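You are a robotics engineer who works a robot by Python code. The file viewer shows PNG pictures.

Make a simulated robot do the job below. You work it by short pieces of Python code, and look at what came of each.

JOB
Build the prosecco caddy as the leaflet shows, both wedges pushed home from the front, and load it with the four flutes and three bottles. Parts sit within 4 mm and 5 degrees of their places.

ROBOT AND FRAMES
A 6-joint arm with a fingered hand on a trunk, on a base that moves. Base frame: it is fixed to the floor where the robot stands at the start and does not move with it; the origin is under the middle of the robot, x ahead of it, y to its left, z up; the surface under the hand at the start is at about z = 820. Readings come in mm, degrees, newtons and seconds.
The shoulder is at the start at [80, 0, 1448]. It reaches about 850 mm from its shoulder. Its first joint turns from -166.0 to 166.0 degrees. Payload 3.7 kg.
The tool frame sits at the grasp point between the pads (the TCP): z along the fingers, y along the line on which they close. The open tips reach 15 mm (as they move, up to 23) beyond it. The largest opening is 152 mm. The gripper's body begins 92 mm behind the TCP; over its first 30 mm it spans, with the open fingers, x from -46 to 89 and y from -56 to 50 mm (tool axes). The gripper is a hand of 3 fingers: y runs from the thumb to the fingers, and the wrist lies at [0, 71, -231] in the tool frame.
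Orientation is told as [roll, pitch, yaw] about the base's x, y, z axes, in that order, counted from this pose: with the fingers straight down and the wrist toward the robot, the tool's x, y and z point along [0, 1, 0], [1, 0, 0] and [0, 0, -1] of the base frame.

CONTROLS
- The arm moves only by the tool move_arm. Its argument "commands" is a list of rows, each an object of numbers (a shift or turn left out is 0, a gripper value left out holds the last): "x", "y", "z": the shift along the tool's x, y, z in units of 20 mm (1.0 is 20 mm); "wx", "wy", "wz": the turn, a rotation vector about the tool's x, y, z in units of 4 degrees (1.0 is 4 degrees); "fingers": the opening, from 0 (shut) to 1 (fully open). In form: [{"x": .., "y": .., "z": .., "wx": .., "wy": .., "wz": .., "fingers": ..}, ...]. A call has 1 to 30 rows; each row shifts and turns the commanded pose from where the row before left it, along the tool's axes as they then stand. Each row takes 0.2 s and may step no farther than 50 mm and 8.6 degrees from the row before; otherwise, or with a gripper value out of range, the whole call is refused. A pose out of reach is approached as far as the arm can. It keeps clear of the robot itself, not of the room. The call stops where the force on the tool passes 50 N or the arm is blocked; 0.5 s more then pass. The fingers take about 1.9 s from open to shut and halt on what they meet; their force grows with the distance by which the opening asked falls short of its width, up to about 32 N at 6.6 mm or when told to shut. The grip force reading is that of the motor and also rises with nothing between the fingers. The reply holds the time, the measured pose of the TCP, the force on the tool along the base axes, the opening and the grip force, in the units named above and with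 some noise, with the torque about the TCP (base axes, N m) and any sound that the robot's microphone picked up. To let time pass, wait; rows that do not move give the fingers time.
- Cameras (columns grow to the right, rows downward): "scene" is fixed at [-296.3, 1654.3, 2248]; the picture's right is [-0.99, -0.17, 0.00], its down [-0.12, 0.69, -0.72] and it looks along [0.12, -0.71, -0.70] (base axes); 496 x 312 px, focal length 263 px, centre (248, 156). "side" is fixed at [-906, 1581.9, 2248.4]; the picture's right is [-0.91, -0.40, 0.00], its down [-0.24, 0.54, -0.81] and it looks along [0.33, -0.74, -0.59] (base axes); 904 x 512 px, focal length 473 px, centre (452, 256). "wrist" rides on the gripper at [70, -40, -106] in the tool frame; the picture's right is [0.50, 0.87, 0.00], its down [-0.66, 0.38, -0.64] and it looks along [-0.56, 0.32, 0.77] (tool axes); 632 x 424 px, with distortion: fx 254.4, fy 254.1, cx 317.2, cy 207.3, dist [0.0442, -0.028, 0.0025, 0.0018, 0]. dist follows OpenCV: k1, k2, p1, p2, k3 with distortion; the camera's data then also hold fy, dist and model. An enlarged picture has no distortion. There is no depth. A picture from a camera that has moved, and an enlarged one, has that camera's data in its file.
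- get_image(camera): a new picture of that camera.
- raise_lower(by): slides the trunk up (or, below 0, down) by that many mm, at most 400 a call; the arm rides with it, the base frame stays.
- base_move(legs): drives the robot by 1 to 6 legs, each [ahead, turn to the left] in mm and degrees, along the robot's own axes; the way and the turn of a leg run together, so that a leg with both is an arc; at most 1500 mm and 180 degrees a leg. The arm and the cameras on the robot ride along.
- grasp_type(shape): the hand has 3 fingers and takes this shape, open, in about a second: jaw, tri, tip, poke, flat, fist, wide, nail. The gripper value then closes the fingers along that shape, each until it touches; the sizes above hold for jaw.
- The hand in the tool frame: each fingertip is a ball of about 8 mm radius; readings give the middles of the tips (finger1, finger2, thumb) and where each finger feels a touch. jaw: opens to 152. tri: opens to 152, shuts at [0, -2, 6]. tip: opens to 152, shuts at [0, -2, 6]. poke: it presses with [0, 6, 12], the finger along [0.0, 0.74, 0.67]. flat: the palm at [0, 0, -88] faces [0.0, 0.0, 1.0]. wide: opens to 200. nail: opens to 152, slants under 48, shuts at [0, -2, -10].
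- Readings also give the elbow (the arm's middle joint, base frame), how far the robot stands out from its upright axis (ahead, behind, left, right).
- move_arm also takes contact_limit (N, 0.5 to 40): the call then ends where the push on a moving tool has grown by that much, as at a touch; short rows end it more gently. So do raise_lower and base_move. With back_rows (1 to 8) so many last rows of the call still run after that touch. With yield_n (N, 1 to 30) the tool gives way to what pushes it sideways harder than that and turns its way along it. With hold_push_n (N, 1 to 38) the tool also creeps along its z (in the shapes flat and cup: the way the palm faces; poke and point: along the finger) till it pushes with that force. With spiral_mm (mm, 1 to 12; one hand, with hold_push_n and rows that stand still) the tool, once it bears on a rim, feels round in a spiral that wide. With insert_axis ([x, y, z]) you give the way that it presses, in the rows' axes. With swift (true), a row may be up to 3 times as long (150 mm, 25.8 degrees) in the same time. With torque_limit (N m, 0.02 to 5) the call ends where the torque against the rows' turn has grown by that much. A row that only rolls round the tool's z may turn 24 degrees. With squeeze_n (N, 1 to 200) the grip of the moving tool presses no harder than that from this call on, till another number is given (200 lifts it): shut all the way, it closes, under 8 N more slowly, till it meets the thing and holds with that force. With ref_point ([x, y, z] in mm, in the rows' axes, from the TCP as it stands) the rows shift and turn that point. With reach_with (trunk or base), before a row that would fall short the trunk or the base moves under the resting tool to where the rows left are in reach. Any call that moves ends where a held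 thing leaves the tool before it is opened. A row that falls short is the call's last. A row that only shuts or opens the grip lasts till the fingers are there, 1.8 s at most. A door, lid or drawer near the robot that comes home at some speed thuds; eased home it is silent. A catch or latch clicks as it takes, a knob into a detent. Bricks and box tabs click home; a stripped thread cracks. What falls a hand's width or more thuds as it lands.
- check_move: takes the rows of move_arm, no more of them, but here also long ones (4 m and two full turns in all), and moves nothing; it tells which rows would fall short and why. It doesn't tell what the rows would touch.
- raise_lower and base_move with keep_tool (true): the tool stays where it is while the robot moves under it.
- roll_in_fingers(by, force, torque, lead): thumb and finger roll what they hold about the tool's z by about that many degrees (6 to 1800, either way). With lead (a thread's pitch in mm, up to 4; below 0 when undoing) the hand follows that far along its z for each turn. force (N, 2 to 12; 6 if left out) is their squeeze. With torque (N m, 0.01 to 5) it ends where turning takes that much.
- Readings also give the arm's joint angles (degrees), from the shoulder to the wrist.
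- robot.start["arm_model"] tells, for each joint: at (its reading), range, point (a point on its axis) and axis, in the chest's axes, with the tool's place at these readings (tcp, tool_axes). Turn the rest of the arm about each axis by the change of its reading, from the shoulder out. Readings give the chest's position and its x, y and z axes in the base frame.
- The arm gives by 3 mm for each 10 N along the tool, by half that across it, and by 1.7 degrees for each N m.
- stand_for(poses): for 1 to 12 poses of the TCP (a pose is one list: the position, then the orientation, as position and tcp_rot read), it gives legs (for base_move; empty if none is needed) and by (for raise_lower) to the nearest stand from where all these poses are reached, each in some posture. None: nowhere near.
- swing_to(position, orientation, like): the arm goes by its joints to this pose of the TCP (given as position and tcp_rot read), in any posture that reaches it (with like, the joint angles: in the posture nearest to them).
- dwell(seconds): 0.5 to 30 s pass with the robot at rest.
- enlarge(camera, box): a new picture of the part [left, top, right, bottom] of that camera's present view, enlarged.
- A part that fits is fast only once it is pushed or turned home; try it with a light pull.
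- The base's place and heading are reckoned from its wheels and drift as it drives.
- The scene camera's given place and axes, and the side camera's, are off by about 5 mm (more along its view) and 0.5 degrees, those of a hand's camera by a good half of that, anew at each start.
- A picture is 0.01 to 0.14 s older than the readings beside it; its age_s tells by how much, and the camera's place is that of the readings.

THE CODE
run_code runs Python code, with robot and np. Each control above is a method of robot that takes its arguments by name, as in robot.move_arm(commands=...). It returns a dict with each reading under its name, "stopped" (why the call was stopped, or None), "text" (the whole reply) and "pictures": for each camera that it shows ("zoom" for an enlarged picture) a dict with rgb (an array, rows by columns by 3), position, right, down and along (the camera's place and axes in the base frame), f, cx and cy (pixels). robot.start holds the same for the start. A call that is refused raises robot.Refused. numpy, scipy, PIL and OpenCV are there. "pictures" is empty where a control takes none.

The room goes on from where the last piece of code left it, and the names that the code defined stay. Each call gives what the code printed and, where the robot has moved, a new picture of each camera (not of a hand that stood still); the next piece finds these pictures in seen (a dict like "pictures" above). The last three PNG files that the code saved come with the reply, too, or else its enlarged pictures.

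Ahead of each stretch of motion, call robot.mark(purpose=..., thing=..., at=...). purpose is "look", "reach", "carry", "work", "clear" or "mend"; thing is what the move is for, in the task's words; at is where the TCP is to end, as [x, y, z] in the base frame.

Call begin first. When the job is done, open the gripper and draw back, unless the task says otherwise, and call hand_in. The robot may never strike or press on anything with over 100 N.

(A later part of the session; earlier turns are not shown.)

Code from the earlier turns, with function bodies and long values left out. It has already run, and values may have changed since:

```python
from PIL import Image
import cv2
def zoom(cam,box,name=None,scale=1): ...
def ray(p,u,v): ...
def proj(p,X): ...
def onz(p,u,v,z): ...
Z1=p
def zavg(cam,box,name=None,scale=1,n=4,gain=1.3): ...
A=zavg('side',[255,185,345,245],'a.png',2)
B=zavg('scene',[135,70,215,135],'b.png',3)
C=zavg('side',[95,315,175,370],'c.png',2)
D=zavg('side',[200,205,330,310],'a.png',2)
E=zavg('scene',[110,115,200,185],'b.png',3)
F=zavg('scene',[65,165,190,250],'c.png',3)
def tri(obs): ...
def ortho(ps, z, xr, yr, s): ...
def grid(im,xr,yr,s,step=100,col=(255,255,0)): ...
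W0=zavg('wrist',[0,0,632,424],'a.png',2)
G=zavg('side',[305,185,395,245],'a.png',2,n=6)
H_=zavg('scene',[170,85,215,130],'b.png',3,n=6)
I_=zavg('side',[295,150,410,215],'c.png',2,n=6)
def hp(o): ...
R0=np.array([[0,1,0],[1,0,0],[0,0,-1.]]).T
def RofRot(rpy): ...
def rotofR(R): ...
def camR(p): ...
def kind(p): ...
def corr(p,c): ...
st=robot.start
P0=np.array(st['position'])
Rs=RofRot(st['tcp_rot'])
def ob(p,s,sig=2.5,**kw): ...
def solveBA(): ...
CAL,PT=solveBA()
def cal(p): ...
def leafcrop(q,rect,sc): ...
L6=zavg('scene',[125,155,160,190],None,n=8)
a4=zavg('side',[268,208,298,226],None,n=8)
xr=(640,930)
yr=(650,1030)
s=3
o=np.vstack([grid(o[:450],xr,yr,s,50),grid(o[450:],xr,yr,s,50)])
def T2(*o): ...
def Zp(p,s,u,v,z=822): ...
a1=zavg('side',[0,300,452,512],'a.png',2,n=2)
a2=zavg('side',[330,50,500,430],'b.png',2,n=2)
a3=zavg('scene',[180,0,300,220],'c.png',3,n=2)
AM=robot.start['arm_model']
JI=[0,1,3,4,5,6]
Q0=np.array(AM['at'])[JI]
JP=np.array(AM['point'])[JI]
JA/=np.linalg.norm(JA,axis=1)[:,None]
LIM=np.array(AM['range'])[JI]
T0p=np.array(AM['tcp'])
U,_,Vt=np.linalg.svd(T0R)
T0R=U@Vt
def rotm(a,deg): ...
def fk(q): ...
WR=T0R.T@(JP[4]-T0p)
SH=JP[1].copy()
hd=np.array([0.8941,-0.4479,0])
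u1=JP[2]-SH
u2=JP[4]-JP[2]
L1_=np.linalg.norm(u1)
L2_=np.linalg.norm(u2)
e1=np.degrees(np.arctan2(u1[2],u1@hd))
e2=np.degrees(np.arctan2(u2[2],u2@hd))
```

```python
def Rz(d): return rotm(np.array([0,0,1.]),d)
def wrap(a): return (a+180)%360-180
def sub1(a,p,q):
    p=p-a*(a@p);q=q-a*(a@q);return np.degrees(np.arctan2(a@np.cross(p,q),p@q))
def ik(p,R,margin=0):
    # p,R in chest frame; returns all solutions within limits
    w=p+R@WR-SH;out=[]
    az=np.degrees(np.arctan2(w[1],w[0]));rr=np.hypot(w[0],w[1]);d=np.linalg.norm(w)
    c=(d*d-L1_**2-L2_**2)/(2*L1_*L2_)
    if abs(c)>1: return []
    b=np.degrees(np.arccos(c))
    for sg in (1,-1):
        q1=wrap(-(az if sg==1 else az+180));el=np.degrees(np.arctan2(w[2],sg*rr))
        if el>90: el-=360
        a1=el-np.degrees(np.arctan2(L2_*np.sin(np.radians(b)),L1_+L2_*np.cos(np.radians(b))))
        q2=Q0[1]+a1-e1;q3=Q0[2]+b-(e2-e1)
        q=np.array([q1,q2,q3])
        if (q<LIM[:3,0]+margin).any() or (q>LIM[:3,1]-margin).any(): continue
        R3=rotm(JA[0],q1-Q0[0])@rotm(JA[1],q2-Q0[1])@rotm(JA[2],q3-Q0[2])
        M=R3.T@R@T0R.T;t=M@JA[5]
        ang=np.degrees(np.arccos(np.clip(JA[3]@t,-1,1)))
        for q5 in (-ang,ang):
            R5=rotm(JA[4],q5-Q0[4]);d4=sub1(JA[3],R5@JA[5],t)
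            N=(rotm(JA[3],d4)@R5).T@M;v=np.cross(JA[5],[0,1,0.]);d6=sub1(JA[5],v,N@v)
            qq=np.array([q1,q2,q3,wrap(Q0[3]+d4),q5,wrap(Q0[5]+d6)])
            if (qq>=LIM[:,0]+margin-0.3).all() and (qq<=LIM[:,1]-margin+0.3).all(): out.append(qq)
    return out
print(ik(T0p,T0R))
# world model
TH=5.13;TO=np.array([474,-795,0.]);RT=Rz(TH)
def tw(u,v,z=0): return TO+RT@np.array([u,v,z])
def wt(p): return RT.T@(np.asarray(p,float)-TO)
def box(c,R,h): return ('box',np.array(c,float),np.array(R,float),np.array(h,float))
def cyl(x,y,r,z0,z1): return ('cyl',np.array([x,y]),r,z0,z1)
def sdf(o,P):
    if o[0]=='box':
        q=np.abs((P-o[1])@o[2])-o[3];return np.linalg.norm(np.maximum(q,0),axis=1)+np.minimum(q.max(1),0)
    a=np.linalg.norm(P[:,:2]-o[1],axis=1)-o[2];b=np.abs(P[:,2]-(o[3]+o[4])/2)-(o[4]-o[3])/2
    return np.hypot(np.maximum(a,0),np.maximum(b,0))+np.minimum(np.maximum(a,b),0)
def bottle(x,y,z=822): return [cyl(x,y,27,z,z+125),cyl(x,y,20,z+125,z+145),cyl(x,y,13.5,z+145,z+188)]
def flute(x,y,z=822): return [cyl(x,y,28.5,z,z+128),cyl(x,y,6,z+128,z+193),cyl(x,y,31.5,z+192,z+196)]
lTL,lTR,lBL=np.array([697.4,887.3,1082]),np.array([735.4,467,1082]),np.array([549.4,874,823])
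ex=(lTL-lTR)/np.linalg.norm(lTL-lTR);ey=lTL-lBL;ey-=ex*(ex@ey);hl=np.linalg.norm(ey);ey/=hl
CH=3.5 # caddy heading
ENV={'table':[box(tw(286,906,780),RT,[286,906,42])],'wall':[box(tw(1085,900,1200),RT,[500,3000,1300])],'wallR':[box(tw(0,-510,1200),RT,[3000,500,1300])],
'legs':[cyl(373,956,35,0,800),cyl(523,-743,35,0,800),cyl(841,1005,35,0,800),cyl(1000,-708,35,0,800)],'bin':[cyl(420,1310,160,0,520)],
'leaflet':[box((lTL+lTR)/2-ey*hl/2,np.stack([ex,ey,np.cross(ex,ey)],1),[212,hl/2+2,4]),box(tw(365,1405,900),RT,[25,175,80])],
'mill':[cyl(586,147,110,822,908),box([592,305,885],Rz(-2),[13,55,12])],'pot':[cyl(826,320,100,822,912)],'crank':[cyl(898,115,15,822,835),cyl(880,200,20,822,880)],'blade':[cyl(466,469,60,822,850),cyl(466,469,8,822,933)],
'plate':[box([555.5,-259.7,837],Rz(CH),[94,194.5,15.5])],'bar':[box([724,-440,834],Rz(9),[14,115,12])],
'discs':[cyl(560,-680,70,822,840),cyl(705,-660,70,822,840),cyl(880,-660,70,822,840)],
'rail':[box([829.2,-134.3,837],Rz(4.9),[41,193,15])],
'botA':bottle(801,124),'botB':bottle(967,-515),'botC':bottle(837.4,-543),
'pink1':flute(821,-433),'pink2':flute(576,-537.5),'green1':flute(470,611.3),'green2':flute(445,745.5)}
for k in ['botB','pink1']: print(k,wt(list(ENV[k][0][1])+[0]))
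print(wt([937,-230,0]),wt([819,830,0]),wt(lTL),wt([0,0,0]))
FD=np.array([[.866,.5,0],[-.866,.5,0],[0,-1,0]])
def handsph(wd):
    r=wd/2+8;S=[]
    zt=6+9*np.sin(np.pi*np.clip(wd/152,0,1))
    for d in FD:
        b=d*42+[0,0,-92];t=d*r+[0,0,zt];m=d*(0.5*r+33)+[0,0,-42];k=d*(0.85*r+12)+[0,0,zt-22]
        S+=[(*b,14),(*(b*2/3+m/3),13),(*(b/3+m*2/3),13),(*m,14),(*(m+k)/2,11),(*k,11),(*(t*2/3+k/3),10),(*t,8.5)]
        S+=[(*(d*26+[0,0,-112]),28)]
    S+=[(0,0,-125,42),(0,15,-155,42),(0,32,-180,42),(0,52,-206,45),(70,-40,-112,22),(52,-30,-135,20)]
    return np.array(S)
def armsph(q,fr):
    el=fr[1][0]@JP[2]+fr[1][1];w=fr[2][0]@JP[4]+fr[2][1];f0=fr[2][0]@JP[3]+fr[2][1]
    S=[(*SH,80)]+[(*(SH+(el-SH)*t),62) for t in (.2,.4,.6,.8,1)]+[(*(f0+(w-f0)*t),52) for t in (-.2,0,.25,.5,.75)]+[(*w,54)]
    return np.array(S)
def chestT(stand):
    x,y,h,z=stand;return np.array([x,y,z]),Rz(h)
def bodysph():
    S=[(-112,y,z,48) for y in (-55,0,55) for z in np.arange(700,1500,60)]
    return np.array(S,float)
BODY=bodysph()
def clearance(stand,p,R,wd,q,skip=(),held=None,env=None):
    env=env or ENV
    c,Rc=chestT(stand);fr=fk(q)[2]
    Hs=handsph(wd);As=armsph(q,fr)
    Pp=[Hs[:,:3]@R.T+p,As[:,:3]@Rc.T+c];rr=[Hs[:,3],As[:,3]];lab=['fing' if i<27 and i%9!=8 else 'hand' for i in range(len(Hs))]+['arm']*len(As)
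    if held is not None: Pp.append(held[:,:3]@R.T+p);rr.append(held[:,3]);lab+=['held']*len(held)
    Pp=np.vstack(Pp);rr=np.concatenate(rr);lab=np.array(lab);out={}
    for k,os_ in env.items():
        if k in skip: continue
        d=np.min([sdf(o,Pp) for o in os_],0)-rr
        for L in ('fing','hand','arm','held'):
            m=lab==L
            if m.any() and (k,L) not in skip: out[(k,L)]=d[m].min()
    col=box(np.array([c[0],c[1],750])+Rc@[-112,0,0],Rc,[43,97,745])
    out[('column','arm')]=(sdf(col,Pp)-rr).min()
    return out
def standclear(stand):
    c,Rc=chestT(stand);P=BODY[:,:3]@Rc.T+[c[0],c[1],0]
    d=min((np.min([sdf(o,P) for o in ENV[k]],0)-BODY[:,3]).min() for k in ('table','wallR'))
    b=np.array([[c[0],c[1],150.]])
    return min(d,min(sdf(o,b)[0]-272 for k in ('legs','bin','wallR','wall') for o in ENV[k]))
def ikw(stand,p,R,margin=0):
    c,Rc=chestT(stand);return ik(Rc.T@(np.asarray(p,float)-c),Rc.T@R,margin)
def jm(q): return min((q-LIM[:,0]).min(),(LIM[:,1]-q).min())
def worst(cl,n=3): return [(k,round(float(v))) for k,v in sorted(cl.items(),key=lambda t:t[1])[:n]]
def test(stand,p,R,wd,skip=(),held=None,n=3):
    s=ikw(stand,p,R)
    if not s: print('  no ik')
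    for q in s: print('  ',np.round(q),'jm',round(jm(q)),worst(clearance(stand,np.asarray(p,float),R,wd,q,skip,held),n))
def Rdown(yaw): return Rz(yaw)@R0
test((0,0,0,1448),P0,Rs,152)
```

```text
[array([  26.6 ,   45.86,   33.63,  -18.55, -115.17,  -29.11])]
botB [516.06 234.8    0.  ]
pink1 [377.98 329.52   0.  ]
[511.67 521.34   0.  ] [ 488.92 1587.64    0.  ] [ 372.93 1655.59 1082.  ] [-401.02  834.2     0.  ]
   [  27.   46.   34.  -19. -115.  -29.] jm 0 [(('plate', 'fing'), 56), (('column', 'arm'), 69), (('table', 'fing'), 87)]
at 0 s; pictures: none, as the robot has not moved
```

```python
def intool(X): return Rs.T@(X-P0)
for n,(a,b) in {'f1 base':((808,250),(788,318)),'f1 mid':((752,398),(762,440)),'f1 dist':((732,500),(752,518)),'th base':((1032,235),(958,290)),'th mid':((1112,382),(1023,390)),'th dist':((1160,477),(1058,458))}.items():
    X,r=T2((G,2,*a),(H_,3,*b));print(n,intool(X),r)
w0=cal(W0);g_=cal(G);h_=cal(H_)
for n,(a,b,c) in {'f1 mid':((752,398),(762,440),(1031,368)),'f1 dist':((732,500),(752,518),(988,250)),'th mid':((1112,382),(1023,390),(280,360)),'th dist':((1160,477),(1058,458),(316,246))}.items():
    X,r=T2((G,2,*a),(H_,3,*b),(W0,2,*c));print(n,intool(X),r)
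d1=ray(cal(I_),441/2,100/2);d2=ray(cal(B),551/3,50/3);p1=cal(I_)['position'];p2=cal(B)['position']
t=np.linalg.solve(np.stack([d1[:2],-d2[:2]],1),(p2-p1)[:2]);print('corner',wt(p1+t[0]*d1))
a1=zavg('side',[95,420,205,512],'a.png',2,n=4)
xr=(850,1080);yr=(-800,100);s=2
Image.fromarray(grid(np.vstack([ortho([cal(q) for q in (D,I_,A)],822,xr,yr,s),ortho([cal(q) for q in (E,B)],822,xr,yr,s)]),xr,yr,s,50)).save('b.png')
```

```text
f1 base [ 31.99  21.83 -88.37] 0.9
f1 mid [ 60.55  29.76 -47.56] 0.2
f1 dist [ 70.34  35.84 -14.55] 0.3
th base [  8.29 -45.29 -95.69] 0.1
th mid [  7.54 -67.76 -48.61] 0.2
th dist [  2.9  -77.86 -13.46] 0.3
f1 mid [ 64.5   27.3  -50.12] 0.7
f1 dist [ 74.05  33.36 -17.02] 0.8
th mid [  9.86 -68.89 -49.85] 0.6
th dist [  8.71 -80.79 -17.2 ] 1.2
corner [584.53 -19.33 921.9 ]
at 0 s; pictures: a.png, b.png
```

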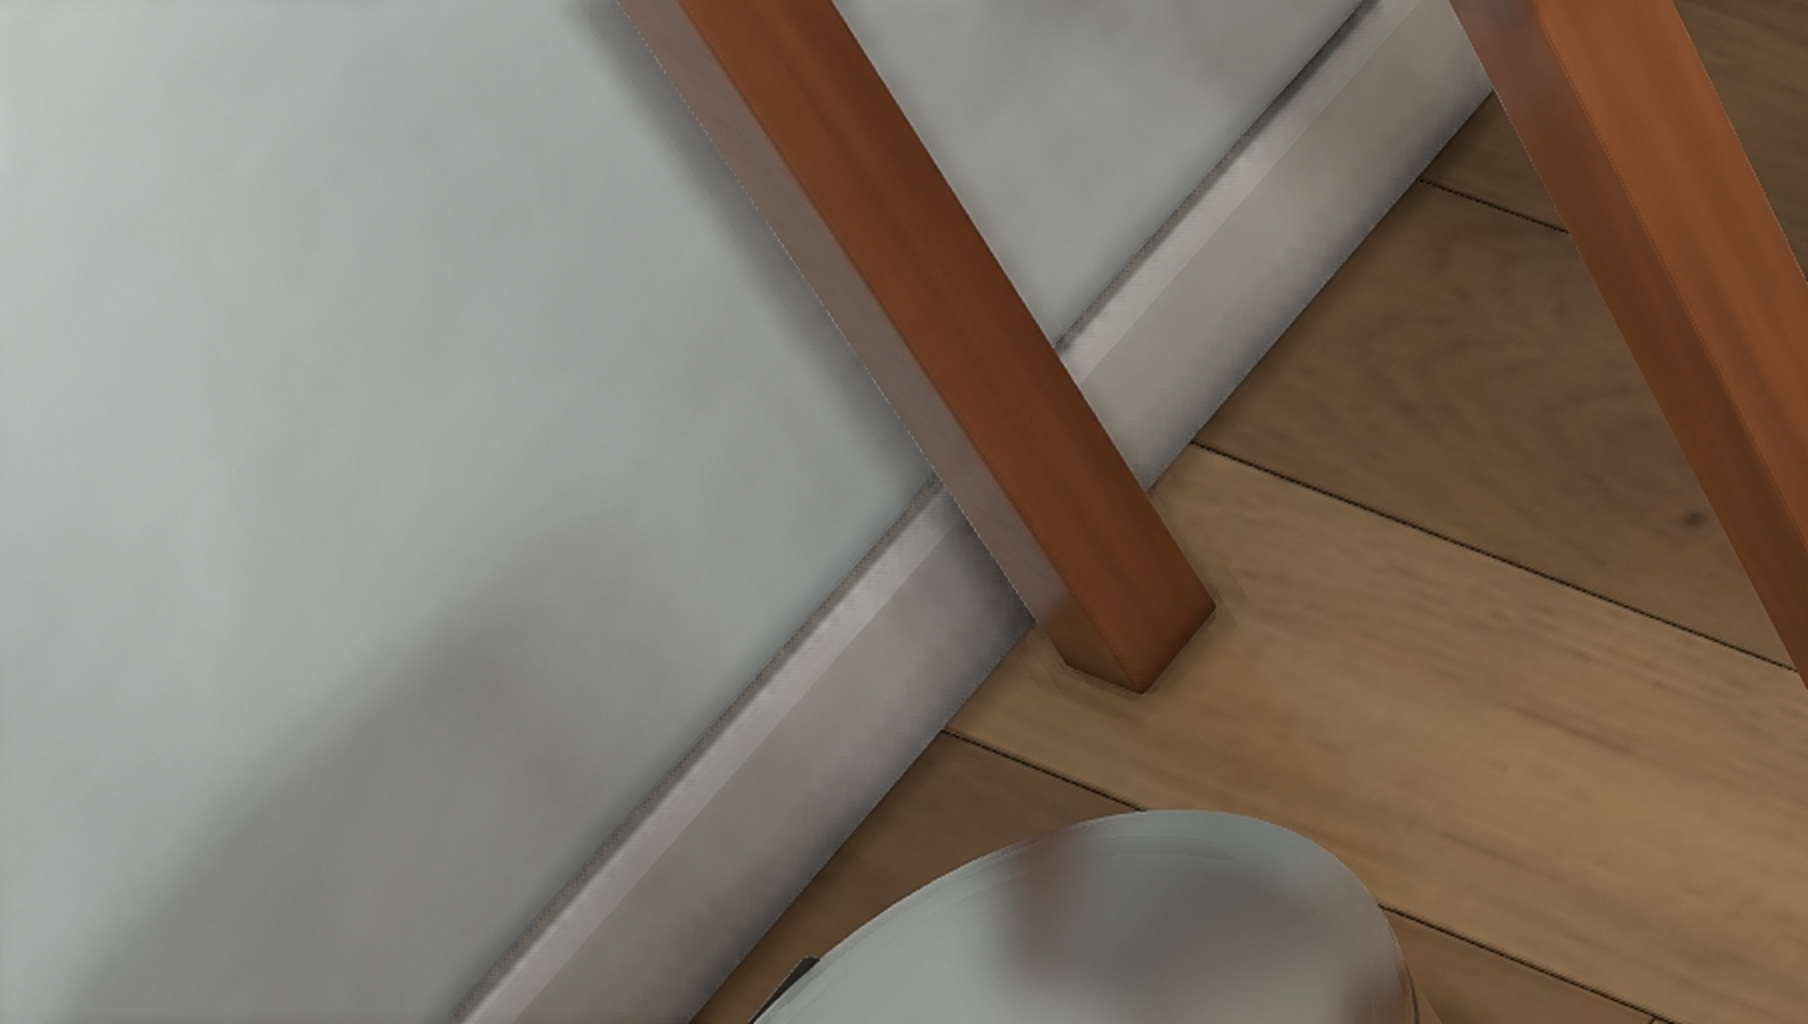

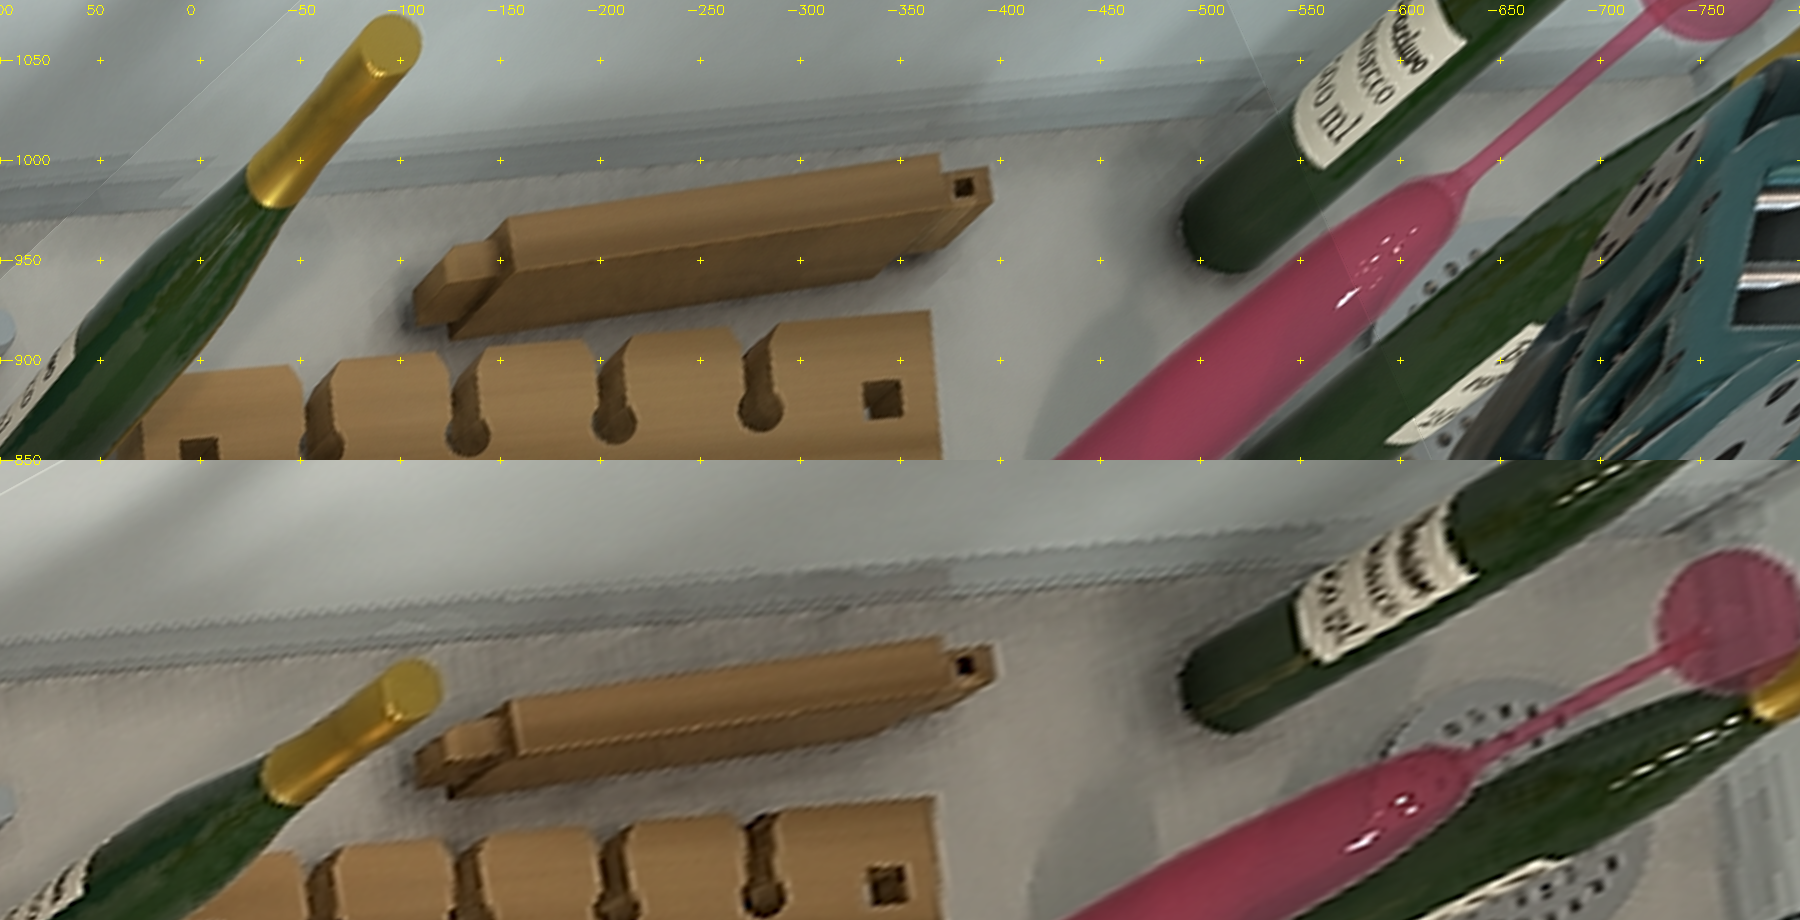

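```python
print(wt(Zp(a1,2,695,1022,0)),wt(Zp(a1,2,1493,93,0)))
def fingerpts(r):
    piv=np.array([39,-100.]);pts=np.array([[69,-50],[80,-17],[84,6.]])-piv
    L=115.2-4.8*np.clip((40-r)/32,0,1)
    a=np.arcsin((r-39)/L)-np.arctan2(45,106)
    M=np.array([[np.cos(a),np.sin(a)],[-np.sin(a),np.cos(a)]])
    o=pts@M.T*(L/115.2)+piv;o[0,0]+=3*np.clip((40-r)/32,0,1);return o
def tipz(r): return fingerpts(r)[2,1]
from functools import lru_cache
@lru_cache(None)
def _hs(wd):
    r=wd/2+8;S=[];o=fingerpts(r)
    for d in FD:
        b=d*43+[0,0,-92];m,k,t=[d*a+[0,0,z] for a,z in o]
        S+=[(*b,12),(*(b*2/3+m/3),12),(*(b/3+m*2/3),12),(*m,13),(*(m+k)/2,10),(*k,11),(*(t*.6+k*.4),11),(*t,8.5)]
        S+=[(*(d*28+[0,0,-112]),24)]
    S+=[(0,0,-125,42),(0,15,-155,42),(0,32,-180,42),(0,52,-206,45),(70,-40,-112,20),(52,-30,-135,20)]
    return np.array(S)
def handsph(wd): return _hs(int(round(wd)))
print([round(tipz(r),1) for r in (8,16,20,30,40,50,65,84)])
def Rhor(head,phi=0,pitch=0):
    # tool z horizontal along heading, tool direction phi up
    z=np.array([1,0,0.]);x=np.array([0,0,1.]);R=np.stack([x,np.cross(z,x),z],1)
    return Rz(head)@rotm(np.array([0,1.,0]),pitch)@R@Rz(-phi)
def Rtop(hx): return Rdown(hx-90)   # heading of tool x
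def best(stand_xyh,p,R,wd,skip=(),zs=(1479,1430,1380,1330,1280,1230,1180,1130),env=None,need=8):
    ok=[]
    for z in zs:
        st_=(*stand_xyh,z)
        for q in ikw(st_,p,R,4):
            if abs(q[4])<12: continue
            cl=clearance(st_,np.asarray(p,float),R,wd,q,skip,None,env)
            if min(v for k,v in cl.items() if k[1]=='arm')>need+10: ok.append((z,q))
    return ok
hR=np.array([590,-90.4,852.8])+Rz(CH)@[0,-336.5,0];hL=np.array([590,-90.4,852.8])
TASK={'p1pick':([932,-230,850],Rtop(-81.5),68),
'insR':(hR+[-14,-8,106],Rhor(CH),44),'insRhi':(hR+[-14,-8,160],Rhor(CH),44),'insL':(hL+[-14,-8,106],Rhor(CH),44)}
for k,(p,R,wd) in TASK.items():
    print(k)
    for x in (150,200,250,300,350,400):
        print(x,[''.join(str((1479-z+1)//50) for z,q in best((x,y,0),p,R,wd)).ljust(8) for y in (-400,-300,-200,-100,0,100)])
```

```text
[ 579.49 1951.08    0.  ] [ 579.71 1491.05    0.  ]
[np.float64(5.9), np.float64(9.2), np.float64(10.5), np.float64(13.3), np.float64(15.2), np.float64(14.6), np.float64(12.2), np.float64(6.0)]
p1pick
150 ['        ', '        ', '        ', '        ', '        ', '        ']
200 ['        ', '        ', '567     ', '67      ', '        ', '        ']
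250 ['        ', '        ', '345     ', '334567  ', '567     ', '        ']
300 ['23      ', '        ', '12345   ', '2234567 ', '34567   ', '67      ']
350 ['123     ', '        ', '01234   ', '00112345', '11234567', '34567   ']
400 ['01234   ', '        ', '01234   ', '0012345 ', '0000123456', '234567  ']
insR
150 ['001123456', '0011234567', '11234567', '7       ', '        ', '        ']
200 ['00112235', '0011234567', '17      ', '2       ', '        ', '        ']
250 ['0012    ', '01      ', '1       ', '2       ', '        ', '        ']
300 ['012     ', '01      ', '1       ', '2       ', '        ', '        ']
350 ['012     ', '01      ', '1       ', '2       ', '        ', '        ']
400 ['        ', '01      ', '1       ', '        ', '        ', '        ']
insRhi
150 ['0012345 ', '001234567', '001234567', '67      ', '        ', '        ']
200 ['00124   ', '00123456', '067     ', '1       ', '        ', '        ']
250 ['01      ', '06      ', '07      ', '        ', '        ', '        ']
300 ['01      ', '0       ', '0       ', '        ', '        ', '        ']
350 ['01      ', '0       ', '0       ', '1       ', '        ', '        ']
400 ['        ', '0       ', '0       ', '        ', '        ', '        ']
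insL
150 ['00011122344556677', '00156   ', '00      ', '00112   ', '0011234567', '0011234567']
200 ['0001112234455667', '001122334455', '        ', '0012    ', '001156  ', '017     ']
250 ['00111223445567', '0011223455', '        ', '0123    ', '01      ', '01      ']
300 ['0011245 ', '0011225 ', '0123    ', '012233  ', '01      ', '01      ']
350 ['00114   ', '        ', '        ', '        ', '01      ', '01      ']
400 ['001     ', '        ', '        ', '        ', '        ', '01      ']
at 0 s; pictures: none, as the robot has not moved
```

```python
ENV['wall']=[box(tw(1090,900,1200),RT,[500,3000,1300])]
def postgrasp(mid,head,phi,off=0,tilt=0,roll=0):
    # post frame: x toward top, z down. returns TCP pose and the post's pose in the tool
    Rp=Rtop(head)
    R=Rp@rotm(np.array([1.,0,0]),roll)@rotm(np.array([0,1.,0]),tilt)@Rz(-phi)
    sgn=-1 if phi%120==0 else 1
    Rg=Rp@rotm(np.array([1.,0,0]),roll)@rotm(np.array([0,1.,0]),tilt)
    c=np.array(mid,float)+Rp@[off,0,0]
    p=c-Rg@[0,sgn*7.3,13.3]
    return p,R
P2mid=[820.9,828.2,835.5]
import itertools,time
t0=time.time();res=[]
for phi in range(0,360,60):
  for off,tilt,roll in [(0,0,0),(45,0,0),(45,-10,0),(45,0,-10),(45,0,10)]:
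    p,R=postgrasp(P2mid,84.7,phi,off,tilt,roll);b=(-999,)
    for u,v in itertools.product((-100,0,100),(1500,1600,1700,1800,1900)):
        s=tw(u,v)
        for h in (TH,TH+30,TH+60):
            c=s-Rz(h)@[80,0,0]
            if standclear((c[0],c[1],h,0))>20: break
        else: continue
        for z in (1479,1400,1320):
            st_=(c[0],c[1],h,z)
            for q in ikw(st_,p,R,5):
                cl=clearance(st_,p,R,66,q,skip=(('table','fing'),));m=min(cl.values())
                if m>b[0]: b=(round(m),u,v,round(h),z,np.round(q),worst(cl,2))
    print(phi,off,tilt,roll,b)
print(time.time()-t0)
```

```text
0 0 0 0 (-999,)
0 45 0 0 (-999,)
0 45 -10 0 (-999,)
0 45 0 -10 (-999,)
0 45 0 10 (-999,)
60 0 0 0 (-999,)
60 45 0 0 (-999,)
60 45 -10 0 (-999,)
60 45 0 -10 (-999,)
60 45 0 10 (-999,)
120 0 0 0 (-999,)
120 45 0 0 (-999,)
120 45 -10 0 (-999,)
120 45 0 -10 (-999,)
120 45 0 10 (-999,)
180 0 0 0 (-55, -100, 1500, 5, 1320, array([ -11.,   43.,   51.,  -16.,  -57., -154.]), [(('leaflet', 'arm'), -55), (('leaflet', 'hand'), 16)])
180 45 0 0 (-50, -100, 1500, 5, 1320, array([ -15.,   49.,   39.,  -21.,  -53., -147.]), [(('leaflet', 'arm'), -50), (('leaflet', 'hand'), 24)])
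180 45 -10 0 (-999,)
180 45 0 -10 (-41, -100, 1500, 5, 1320, array([ -17.,   39.,   56.,  -27.,  -51., -143.]), [(('leaflet', 'arm'), -41), (('green2', 'arm'), -3)])
180 45 0 10 (-999,)
240 0 0 0 (-43, -100, 1500, 5, 1320, array([ -3.,  55.,  27.,  34., -57., 121.]), [(('leaflet', 'arm'), -43), (('wall', 'hand'), -7)])
240 45 0 0 (-999,)
240 45 -10 0 (-999,)
240 45 0 -10 (-48, -100, 1500, 5, 1320, array([ -9.,  44.,  47.,  28., -54., 127.]), [(('leaflet', 'arm'), -48), (('wall', 'hand'), 8)])
240 45 0 10 (-999,)
300 0 0 0 (-999,)
300 45 0 0 (-999,)
300 45 -10 0 (-999,)
300 45 0 -10 (-999,)
300 45 0 10 (-999,)
0.878908634185791
at 0 s; pictures: none, as the robot has not moved
```

```python
t0=time.time();res=[]
STL=[]
for u,v in itertools.product((-40,0,40,80,110),(1300,1350,1400,1430,1460,1490,1520)):
    s=tw(u,v)
    for h in (TH,TH+15,TH+30,TH+45,TH+60):
        c=s-Rz(h)@[80,0,0]
        if standclear((c[0],c[1],h,0))>20: STL.append((u,v,c[0],c[1],h));break
print([(a,b,round(e)) for a,b,c,d,e in STL])
for phi in range(0,360,60):
  for off,tilt,roll in [(0,0,0),(45,0,0),(-45,0,0),(0,0,-10),(0,0,10),(0,0,-17),(0,0,17)]:
    p,R=postgrasp(P2mid,84.7,phi,off,tilt,roll);b=(-999,)
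    for u,v,cx,cy,h in STL:
        for z in (1475,1430):
            st_=(cx,cy,h,z)
            for q in ikw(st_,p,R,5):
                cl=clearance(st_,p,R,66,q,skip=(('table','fing'),));m=min(cl.values())
                if m>b[0]: b=(round(m),u,v,round(h),z,np.round(q),worst(cl,2))
    print(phi,off,tilt,roll,b)
print(time.time()-t0)
```

```text
[(-40, 1300, 5), (-40, 1350, 5), (-40, 1400, 5), (-40, 1430, 5), (-40, 1460, 5), (-40, 1490, 20), (-40, 1520, 50), (0, 1300, 5), (0, 1350, 5), (0, 1400, 5), (0, 1430, 5), (0, 1460, 20), (0, 1490, 35), (40, 1300, 5), (40, 1350, 5), (40, 1400, 5), (40, 1430, 5), (40, 1460, 20), (80, 1300, 5), (80, 1350, 5), (80, 1400, 5), (80, 1430, 5), (110, 1300, 5), (110, 1350, 5), (110, 1400, 5)]
0 0 0 0 (-31, 110, 1400, 5, 1430, array([ -21.,   42.,   29.,   20., -106.,   30.]), [(('wall', 'arm'), -31), (('wall', 'hand'), -4)])
0 45 0 0 (-999,)
0 -45 0 0 (-23, 80, 1430, 5, 1430, array([ -11.,   42.,   29.,   15., -108.,   22.]), [(('wall', 'arm'), -23), (('wall', 'hand'), 4)])
0 0 0 -10 (11, 110, 1300, 5, 1430, array([-34.,  46.,  23.,  20., -91.,  41.]), [(('wall', 'arm'), 11), (('leaflet', 'arm'), 18)])
0 0 0 10 (-999,)
0 0 0 -17 (9, 80, 1300, 5, 1430, array([-35.,  47.,  20.,  16., -85.,  41.]), [(('leaflet', 'arm'), 9), (('leaflet', 'hand'), 24)])
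0 0 0 17 (-999,)
60 0 0 0 (-999,)
60 45 0 0 (-999,)
60 -45 0 0 (-14, 110, 1400, 5, 1475, array([ -26.,   38.,   26.,  -15., -101.,  -22.]), [(('leaflet', 'hand'), -14), (('wall', 'arm'), 15)])
60 0 0 -10 (-2, 110, 1400, 5, 1475, array([-33.,  35.,  31., -16., -99., -11.]), [(('leaflet', 'arm'), -2), (('leaflet', 'hand'), 5)])
60 0 0 10 (-999,)
60 0 0 -17 (5, 80, 1400, 5, 1475, array([146., -59.,  23., 158., -66.,   4.]), [(('leaflet', 'hand'), 5), (('leaflet', 'arm'), 15)])
60 0 0 17 (-999,)
120 0 0 0 (-9, 80, 1430, 5, 1475, array([-29.,  36.,  30., -40., -78., -67.]), [(('leaflet', 'arm'), -9), (('leaflet', 'hand'), 35)])
120 45 0 0 (-22, 80, 1430, 5, 1430, array([-33.,  38.,  36., -39., -86., -69.]), [(('leaflet', 'arm'), -22), (('wall', 'fing'), 40)])
120 -45 0 0 (-12, 80, 1300, 5, 1430, array([-38.,  45.,  23., -38., -84., -62.]), [(('leaflet', 'arm'), -12), (('leaflet', 'hand'), 27)])
120 0 0 -10 (-5, 110, 1350, 5, 1475, array([136., -60.,  28., 128., -61., -24.]), [(('leaflet', 'arm'), -5), (('leaflet', 'hand'), 14)])
120 0 0 10 (-7, 80, 1430, 5, 1430, array([-26.,  40.,  33., -34., -86., -80.]), [(('leaflet', 'arm'), -7), (('wall', 'arm'), 20)])
120 0 0 -17 (-29, 110, 1350, 5, 1475, array([133., -61.,  34., 121., -61., -11.]), [(('leaflet', 'arm'), -29), (('leaflet', 'hand'), 1)])
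120 0 0 17 (-999,)
180 0 0 0 (-18, 0, 1400, 5, 1475, array([154., -57.,  19., 101., -23., -73.]), [(('leaflet', 'arm'), -18), (('leaflet', 'hand'), 16)])
180 45 0 0 (-31, 80, 1350, 5, 1475, array([ -41.,   35.,   31.,  -43.,  -47., -104.]), [(('leaflet', 'arm'), -31), (('leaflet', 'hand'), 24)])
180 -45 0 0 (-26, 0, 1350, 5, 1475, array([153., -61.,  27., -90.,  23., 120.]), [(('leaflet', 'arm'), -26), (('leaflet', 'hand'), 9)])
180 0 0 -10 (-48, 110, 1400, 5, 1430, array([ -38.,    6.,   84.,  -42.,  -60., -120.]), [(('leaflet', 'arm'), -48), (('leaflet', 'hand'), -9)])
180 0 0 10 (-4, 0, 1490, 35, 1475, array([  17.,   43.,   18.,  -20.,  -34., -143.]), [(('leaflet', 'arm'), -4), (('wall', 'hand'), 34)])
180 0 0 -17 (-54, 110, 1400, 5, 1430, array([ -42.,    4.,   84.,  -52.,  -58., -111.]), [(('leaflet', 'arm'), -54), (('leaflet', 'hand'), -23)])
180 0 0 17 (4, 0, 1460, 20, 1430, array([   0.,   49.,   17.,  -13.,  -46., -147.]), [(('leaflet', 'arm'), 4), (('wall', 'hand'), 20)])
240 0 0 0 (-17, 0, 1460, 20, 1475, array([   6.,   39.,   23., -137.,   38.,  -70.]), [(('leaflet', 'arm'), -17), (('wall', 'hand'), -7)])
240 45 0 0 (-15, 40, 1400, 5, 1475, array([157., -61.,  27., -80., -17.,  58.]), [(('wall', 'hand'), -15), (('leaflet', 'arm'), 17)])
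240 -45 0 0 (-21, 0, 1400, 5, 1475, array([-11.,  36.,  30.,  39., -39., 116.]), [(('leaflet', 'arm'), -21), (('wall', 'hand'), 1)])
240 0 0 -10 (-26, 0, 1350, 5, 1475, array([155., -57.,  19., -58., -14.,  33.]), [(('leaflet', 'arm'), -26), (('leaflet', 'hand'), 15)])
240 0 0 10 (-27, 0, 1490, 35, 1430, array([ 26.,  46.,  20.,  39., -52., 117.]), [(('wall', 'hand'), -27), (('leaflet', 'arm'), -3)])
240 0 0 -17 (-39, 110, 1400, 5, 1475, array([-28.,   3.,  77.,  12., -31., 145.]), [(('leaflet', 'arm'), -39), (('leaflet', 'hand'), -3)])
240 0 0 17 (-39, 40, 1430, 5, 1430, array([-10.,  44.,  23.,  37., -55., 128.]), [(('wall', 'hand'), -39), (('leaflet', 'arm'), 0)])
300 0 0 0 (29, 80, 1350, 5, 1475, array([ 158.,  -57.,   18., -126.,  -53.,   53.]), [(('wall', 'arm'), 29), (('wall', 'hand'), 34)])
300 45 0 0 (21, 110, 1350, 5, 1475, array([ 152.,  -58.,   21., -121.,  -48.,   53.]), [(('wall', 'arm'), 21), (('wall', 'hand'), 26)])
300 -45 0 0 (37, 80, 1300, 5, 1475, array([ 157.,  -61.,   27., -121.,  -49.,   47.]), [(('wall', 'arm'), 37), (('leaflet', 'fing'), 41)])
300 0 0 -10 (18, 40, 1350, 5, 1475, array([ 157.,  -57.,   17., -125.,  -44.,   48.]), [(('leaflet', 'arm'), 18), (('leaflet', 'hand'), 29)])
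300 0 0 10 (-12, 80, 1400, 5, 1430, array([-14.,  40.,  30.,  44., -86.,  78.]), [(('wall', 'arm'), -12), (('leaflet', 'arm'), -4)])
300 0 0 -17 (-25, 0, 1400, 5, 1475, array([-17.,  39.,  22.,  40., -56.,  61.]), [(('leaflet', 'arm'), -25), (('leaflet', 'hand'), 11)])
300 0 0 17 (-40, 110, 1400, 5, 1430, array([-13.,  42.,  24.,  46., -89.,  78.]), [(('wall', 'arm'), -40), (('wall', 'hand'), -18)])
5.730963706970215
at 0 s; pictures: none, as the robot has not moved
```

```python
def drawsph(p,S,scale,col=(255,255,0),im=None):
    p=cal(p)
    if im is None: im=cv2.resize(p['rgb'],None,fx=scale,fy=scale,interpolation=cv2.INTER_CUBIC)
    for s in S:
        z=(s[:3]-p['position'])@p['along']
        if z<10: continue
        uv=proj(p,s[:3])*scale;cv2.circle(im,(int(uv[0]),int(uv[1])),int(s[3]*p['f']/z*scale),col,1,cv2.LINE_AA)
    return im
q=Q0;c,Rc=np.array(st['chest position']),np.eye(3)
As=armsph(q,fk(q)[2]);As[:,:3]+=c;Hs=handsph(152).copy();Hs[:,:3]=Hs[:,:3]@Rs.T+P0
a1=zavg('side',[315,125,425,225],None,n=3,gain=1.6);a2=zavg('scene',[175,45,255,115],None,n=3,gain=1.6)
Image.fromarray(drawsph(a1,np.vstack([As,Hs]),2.2)[:,300:1700]).save('a.png')
Image.fromarray(drawsph(a2,np.vstack([As,Hs]),3.4)[:,150:1550]).save('b.png')
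```

```text
at 0 s; pictures: a.png, b.png
```

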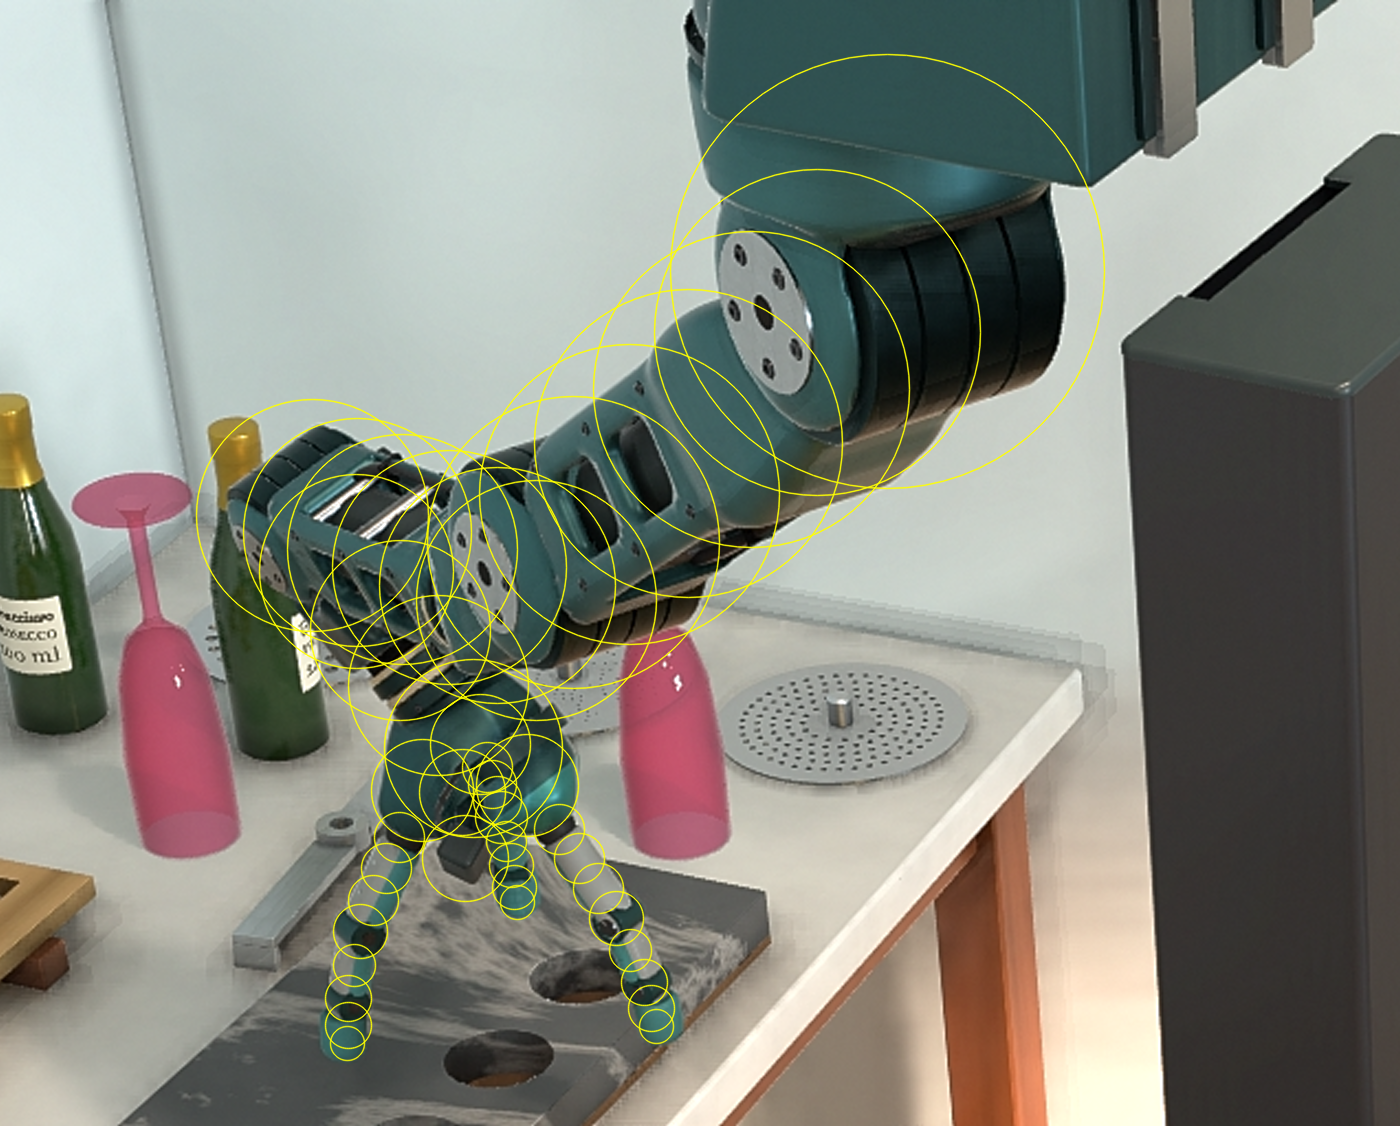

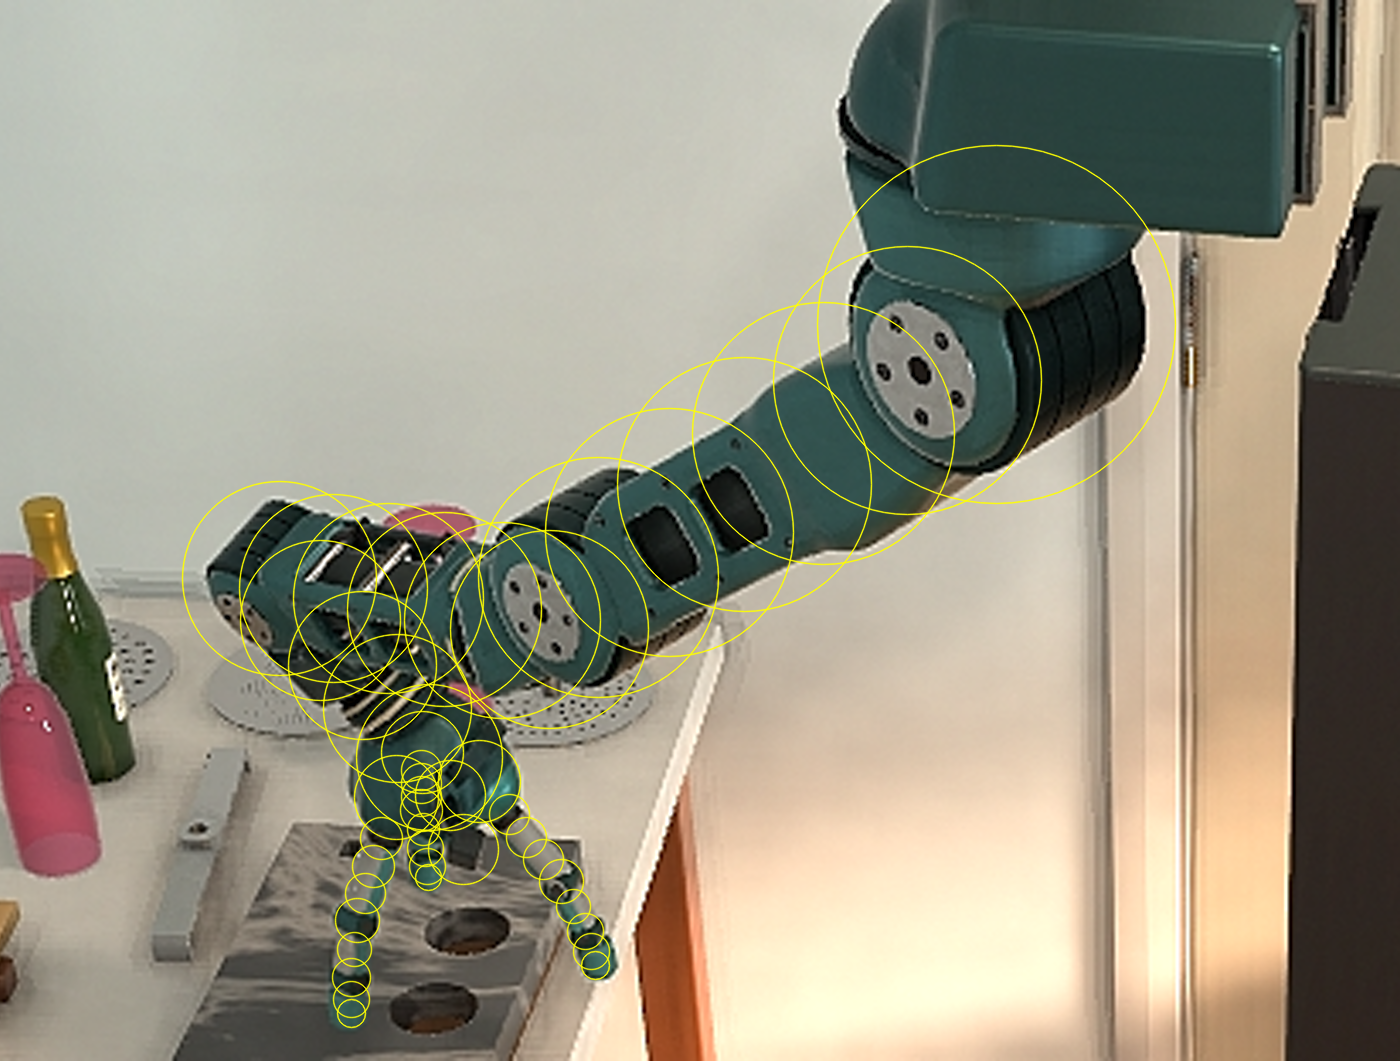

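```python
P1mid=[939.2,-229,835.5]
def postplace(hole,head,p,R,mid,ghead,dz=0):
    # TCP pose that stands the post (grasped with pose p,R at mid,ghead) in the hole
    Rp=Rtop(ghead);Rf=Rhor(head);mf=np.array(hole)+[0,0,106.5+dz]
    M=Rf@Rp.T;return mf+M@(p-np.array(mid)),M@R
def show(name,p,R,wd,xs,ys,h=0,env=None,skip=()):
    print(name,'  y=',ys)
    for x in xs:
        print(x,[''.join(str((1479-z+1)//50)+("'" if q[4]>0 else '') for z,q in best((x-80,y,h),p,R,wd,env=env,skip=skip) if abs(q[0])<120 and jm(q)>6).ljust(9) for y in ys])
p,R=postgrasp(P1mid,-81.5,60)
xs=(50,100,150,200,250,300,350);ys=(-400,-300,-200,-100,0,100)
show('pick60',p,R,66,xs,ys)
show('insR60',*postplace(hR,CH,p,R,P1mid,-81.5),44,xs,ys)
show('insR60hi',*postplace(hR,CH,p,R,P1mid,-81.5,60),44,xs,ys)
show('insL60',*postplace(hL,CH,p,R,P1mid,-81.5),44,xs,ys)
p,R=postgrasp(P2mid,84.7,0,0,0,-12)
show('insL0',*postplace(hL,CH,p,R,P2mid,84.7),44,xs,ys)
show('insL0hi',*postplace(hL,CH,p,R,P2mid,84.7,60),44,xs,ys)
```

```text
pick60   y= (-400, -300, -200, -100, 0, 100)
50 ['         ', '         ', '         ', '         ', '         ', '         ']
100 ['         ', '         ', '         ', '         ', '         ', '         ']
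150 ['         ', '         ', '         ', '         ', '         ', '         ']
200 ['         ', '         ', '         ', '         ', '         ', '         ']
250 ['         ', '         ', '         ', '         ', '         ', '         ']
300 ['         ', '         ', '         ', '         ', '         ', '         ']
350 ['567      ', '4567     ', '567      ', '7        ', '         ', '         ']
insR60   y= (-400, -300, -200, -100, 0, 100)
50 ["00'11'234567", "00'1234567", '1234567  ', '234567   ', '567      ', '         ']
100 ["00'11'234567", '01234567 ', '01234567 ', '234567   ', '4567     ', '         ']
150 ["00'11'23456", '01234567 ', '0123456  ', '123456   ', '34567    ', '         ']
200 ["00'145   ", '0123456  ', '012345   ', '12345    ', '3456     ', '7        ']
250 ['         ', '012345   ', '01234    ', '001234   ', '234      ', '67       ']
300 ['         ', '01234    ', '0123     ', '00123    ', '23       ', '6        ']
350 ['001123   ', '012      ', '01       ', '001      ', '2        ', '5        ']
insR60hi   y= (-400, -300, -200, -100, 0, 100)
50 ["00'1234567", '01234567 ', '01234567 ', '1234567  ', '4567     ', '         ']
100 ["00'123456", '0123456  ', '0123456  ', '0123456  ', '34567    ', '         ']
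150 ['01234    ', '012345   ', '012345   ', '012345   ', '23456    ', '         ']
200 ['03       ', '012345   ', '01234    ', '01234    ', '234      ', '67       ']
250 ['         ', '01234    ', '0123     ', '0123     ', '123      ', '5        ']
300 ['         ', '0123     ', '01       ', '01       ', '12       ', '4        ']
350 ['0012     ', '01       ', '0        ', '0        ', '1        ', '4        ']
insL60   y= (-400, -300, -200, -100, 0, 100)
50 ["11'22'34567", '1234567  ', '01234567 ', "00'11'234567", "00'1234567", '01234567 ']
100 ["00'11'22'34567", "00'1234567", '01234567 ', "00'11'23456", '01234567 ', '01234567 ']
150 ["00'11'22'34567", "00'11'234567", '012345   ', "00'11'2345", '0123456  ', '0123456  ']
200 ["00'11'234567", "00'11'22'345", '0        ', '         ', '012345   ', '012345   ']
250 ["00'11'234567", "00'11'22'345", '         ', '         ', '01234    ', '01234    ']
300 ['01234567 ', "00'01234 ", '         ', '         ', '01234    ', '012      ']
350 ['0123456  ', '001234   ', '0011223  ', "000'11223", "00'1     ", '01       ']
insL0   y= (-400, -300, -200, -100, 0, 100)
50 ["22'33'44'55'66'7", "1'567    ", "00'11'22'344'55'66'77'", "011'22'344'55'67", '1234567  ', '1234567  ']
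100 ["11'22'3'44'55'66'77'", "0'1'4567 ", "00'11'22'344'55'66'7", "011'22'344'55'67", '01234567 ', '1234567  ']
150 ["11'22'3'44'55'66'77'", "0'11'22'44'55'67", "0'11'22'44'55'6", "011'22'55'6", '01234567 ', '01234567 ']
200 ["0011'122'3'44'55'66'7", "00'11'22'3'44'55'66'", "0'1'     ", '0        ', '0123456  ', '01234567 ']
250 ["0011'122'3'44'55'67", "00'011'22'3'44'55'66'", "0'       ", '         ', '012345   ', '0011234567']
300 ['00114567 ', "001122'3'4'56", "00'11'22'33'4'55'", '         ', '00112345 ', '00167    ']
350 ['00114567 ', '001156   ', '0011223  ', "0122'33'44'", '01       ', '01       ']
insL0hi   y= (-400, -300, -200, -100, 0, 100)
50 ["0'11'33'44'55'67", "0'34567  ", "00'11'233'44'55'67", "00'1233'44'567", '01234567 ', '01234567 ']
100 ["00'11'2'33'44'55'66'7", "0'34567  ", "00'11'233'44'55'6", "00'1233'44'56", '01234567 ', '01234567 ']
150 ["00'11'2'33'44'55'67", "00'11'33'44'56", "00'11'33'44'5", "00'144'5 ", '0123456  ', '01234567 ']
200 ["00'11'2'33'44'55'67", "00'11'2'33'44'55'", '         ', '         ', '012345   ', '01234567 ']
250 ["00'1'2'33'44'567", "00'11'2'33'44'55'", '         ', '         ', '01234    ', '0123456  ']
300 ['034567   ', "01'2'33'4", "00'11'22'3'", '         ', '001234   ', '56       ']
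350 ['034567   ', '004      ', '0011     ', "011'22'33'", '0        ', '         ']
at 0 s; pictures: none, as the robot has not moved
```

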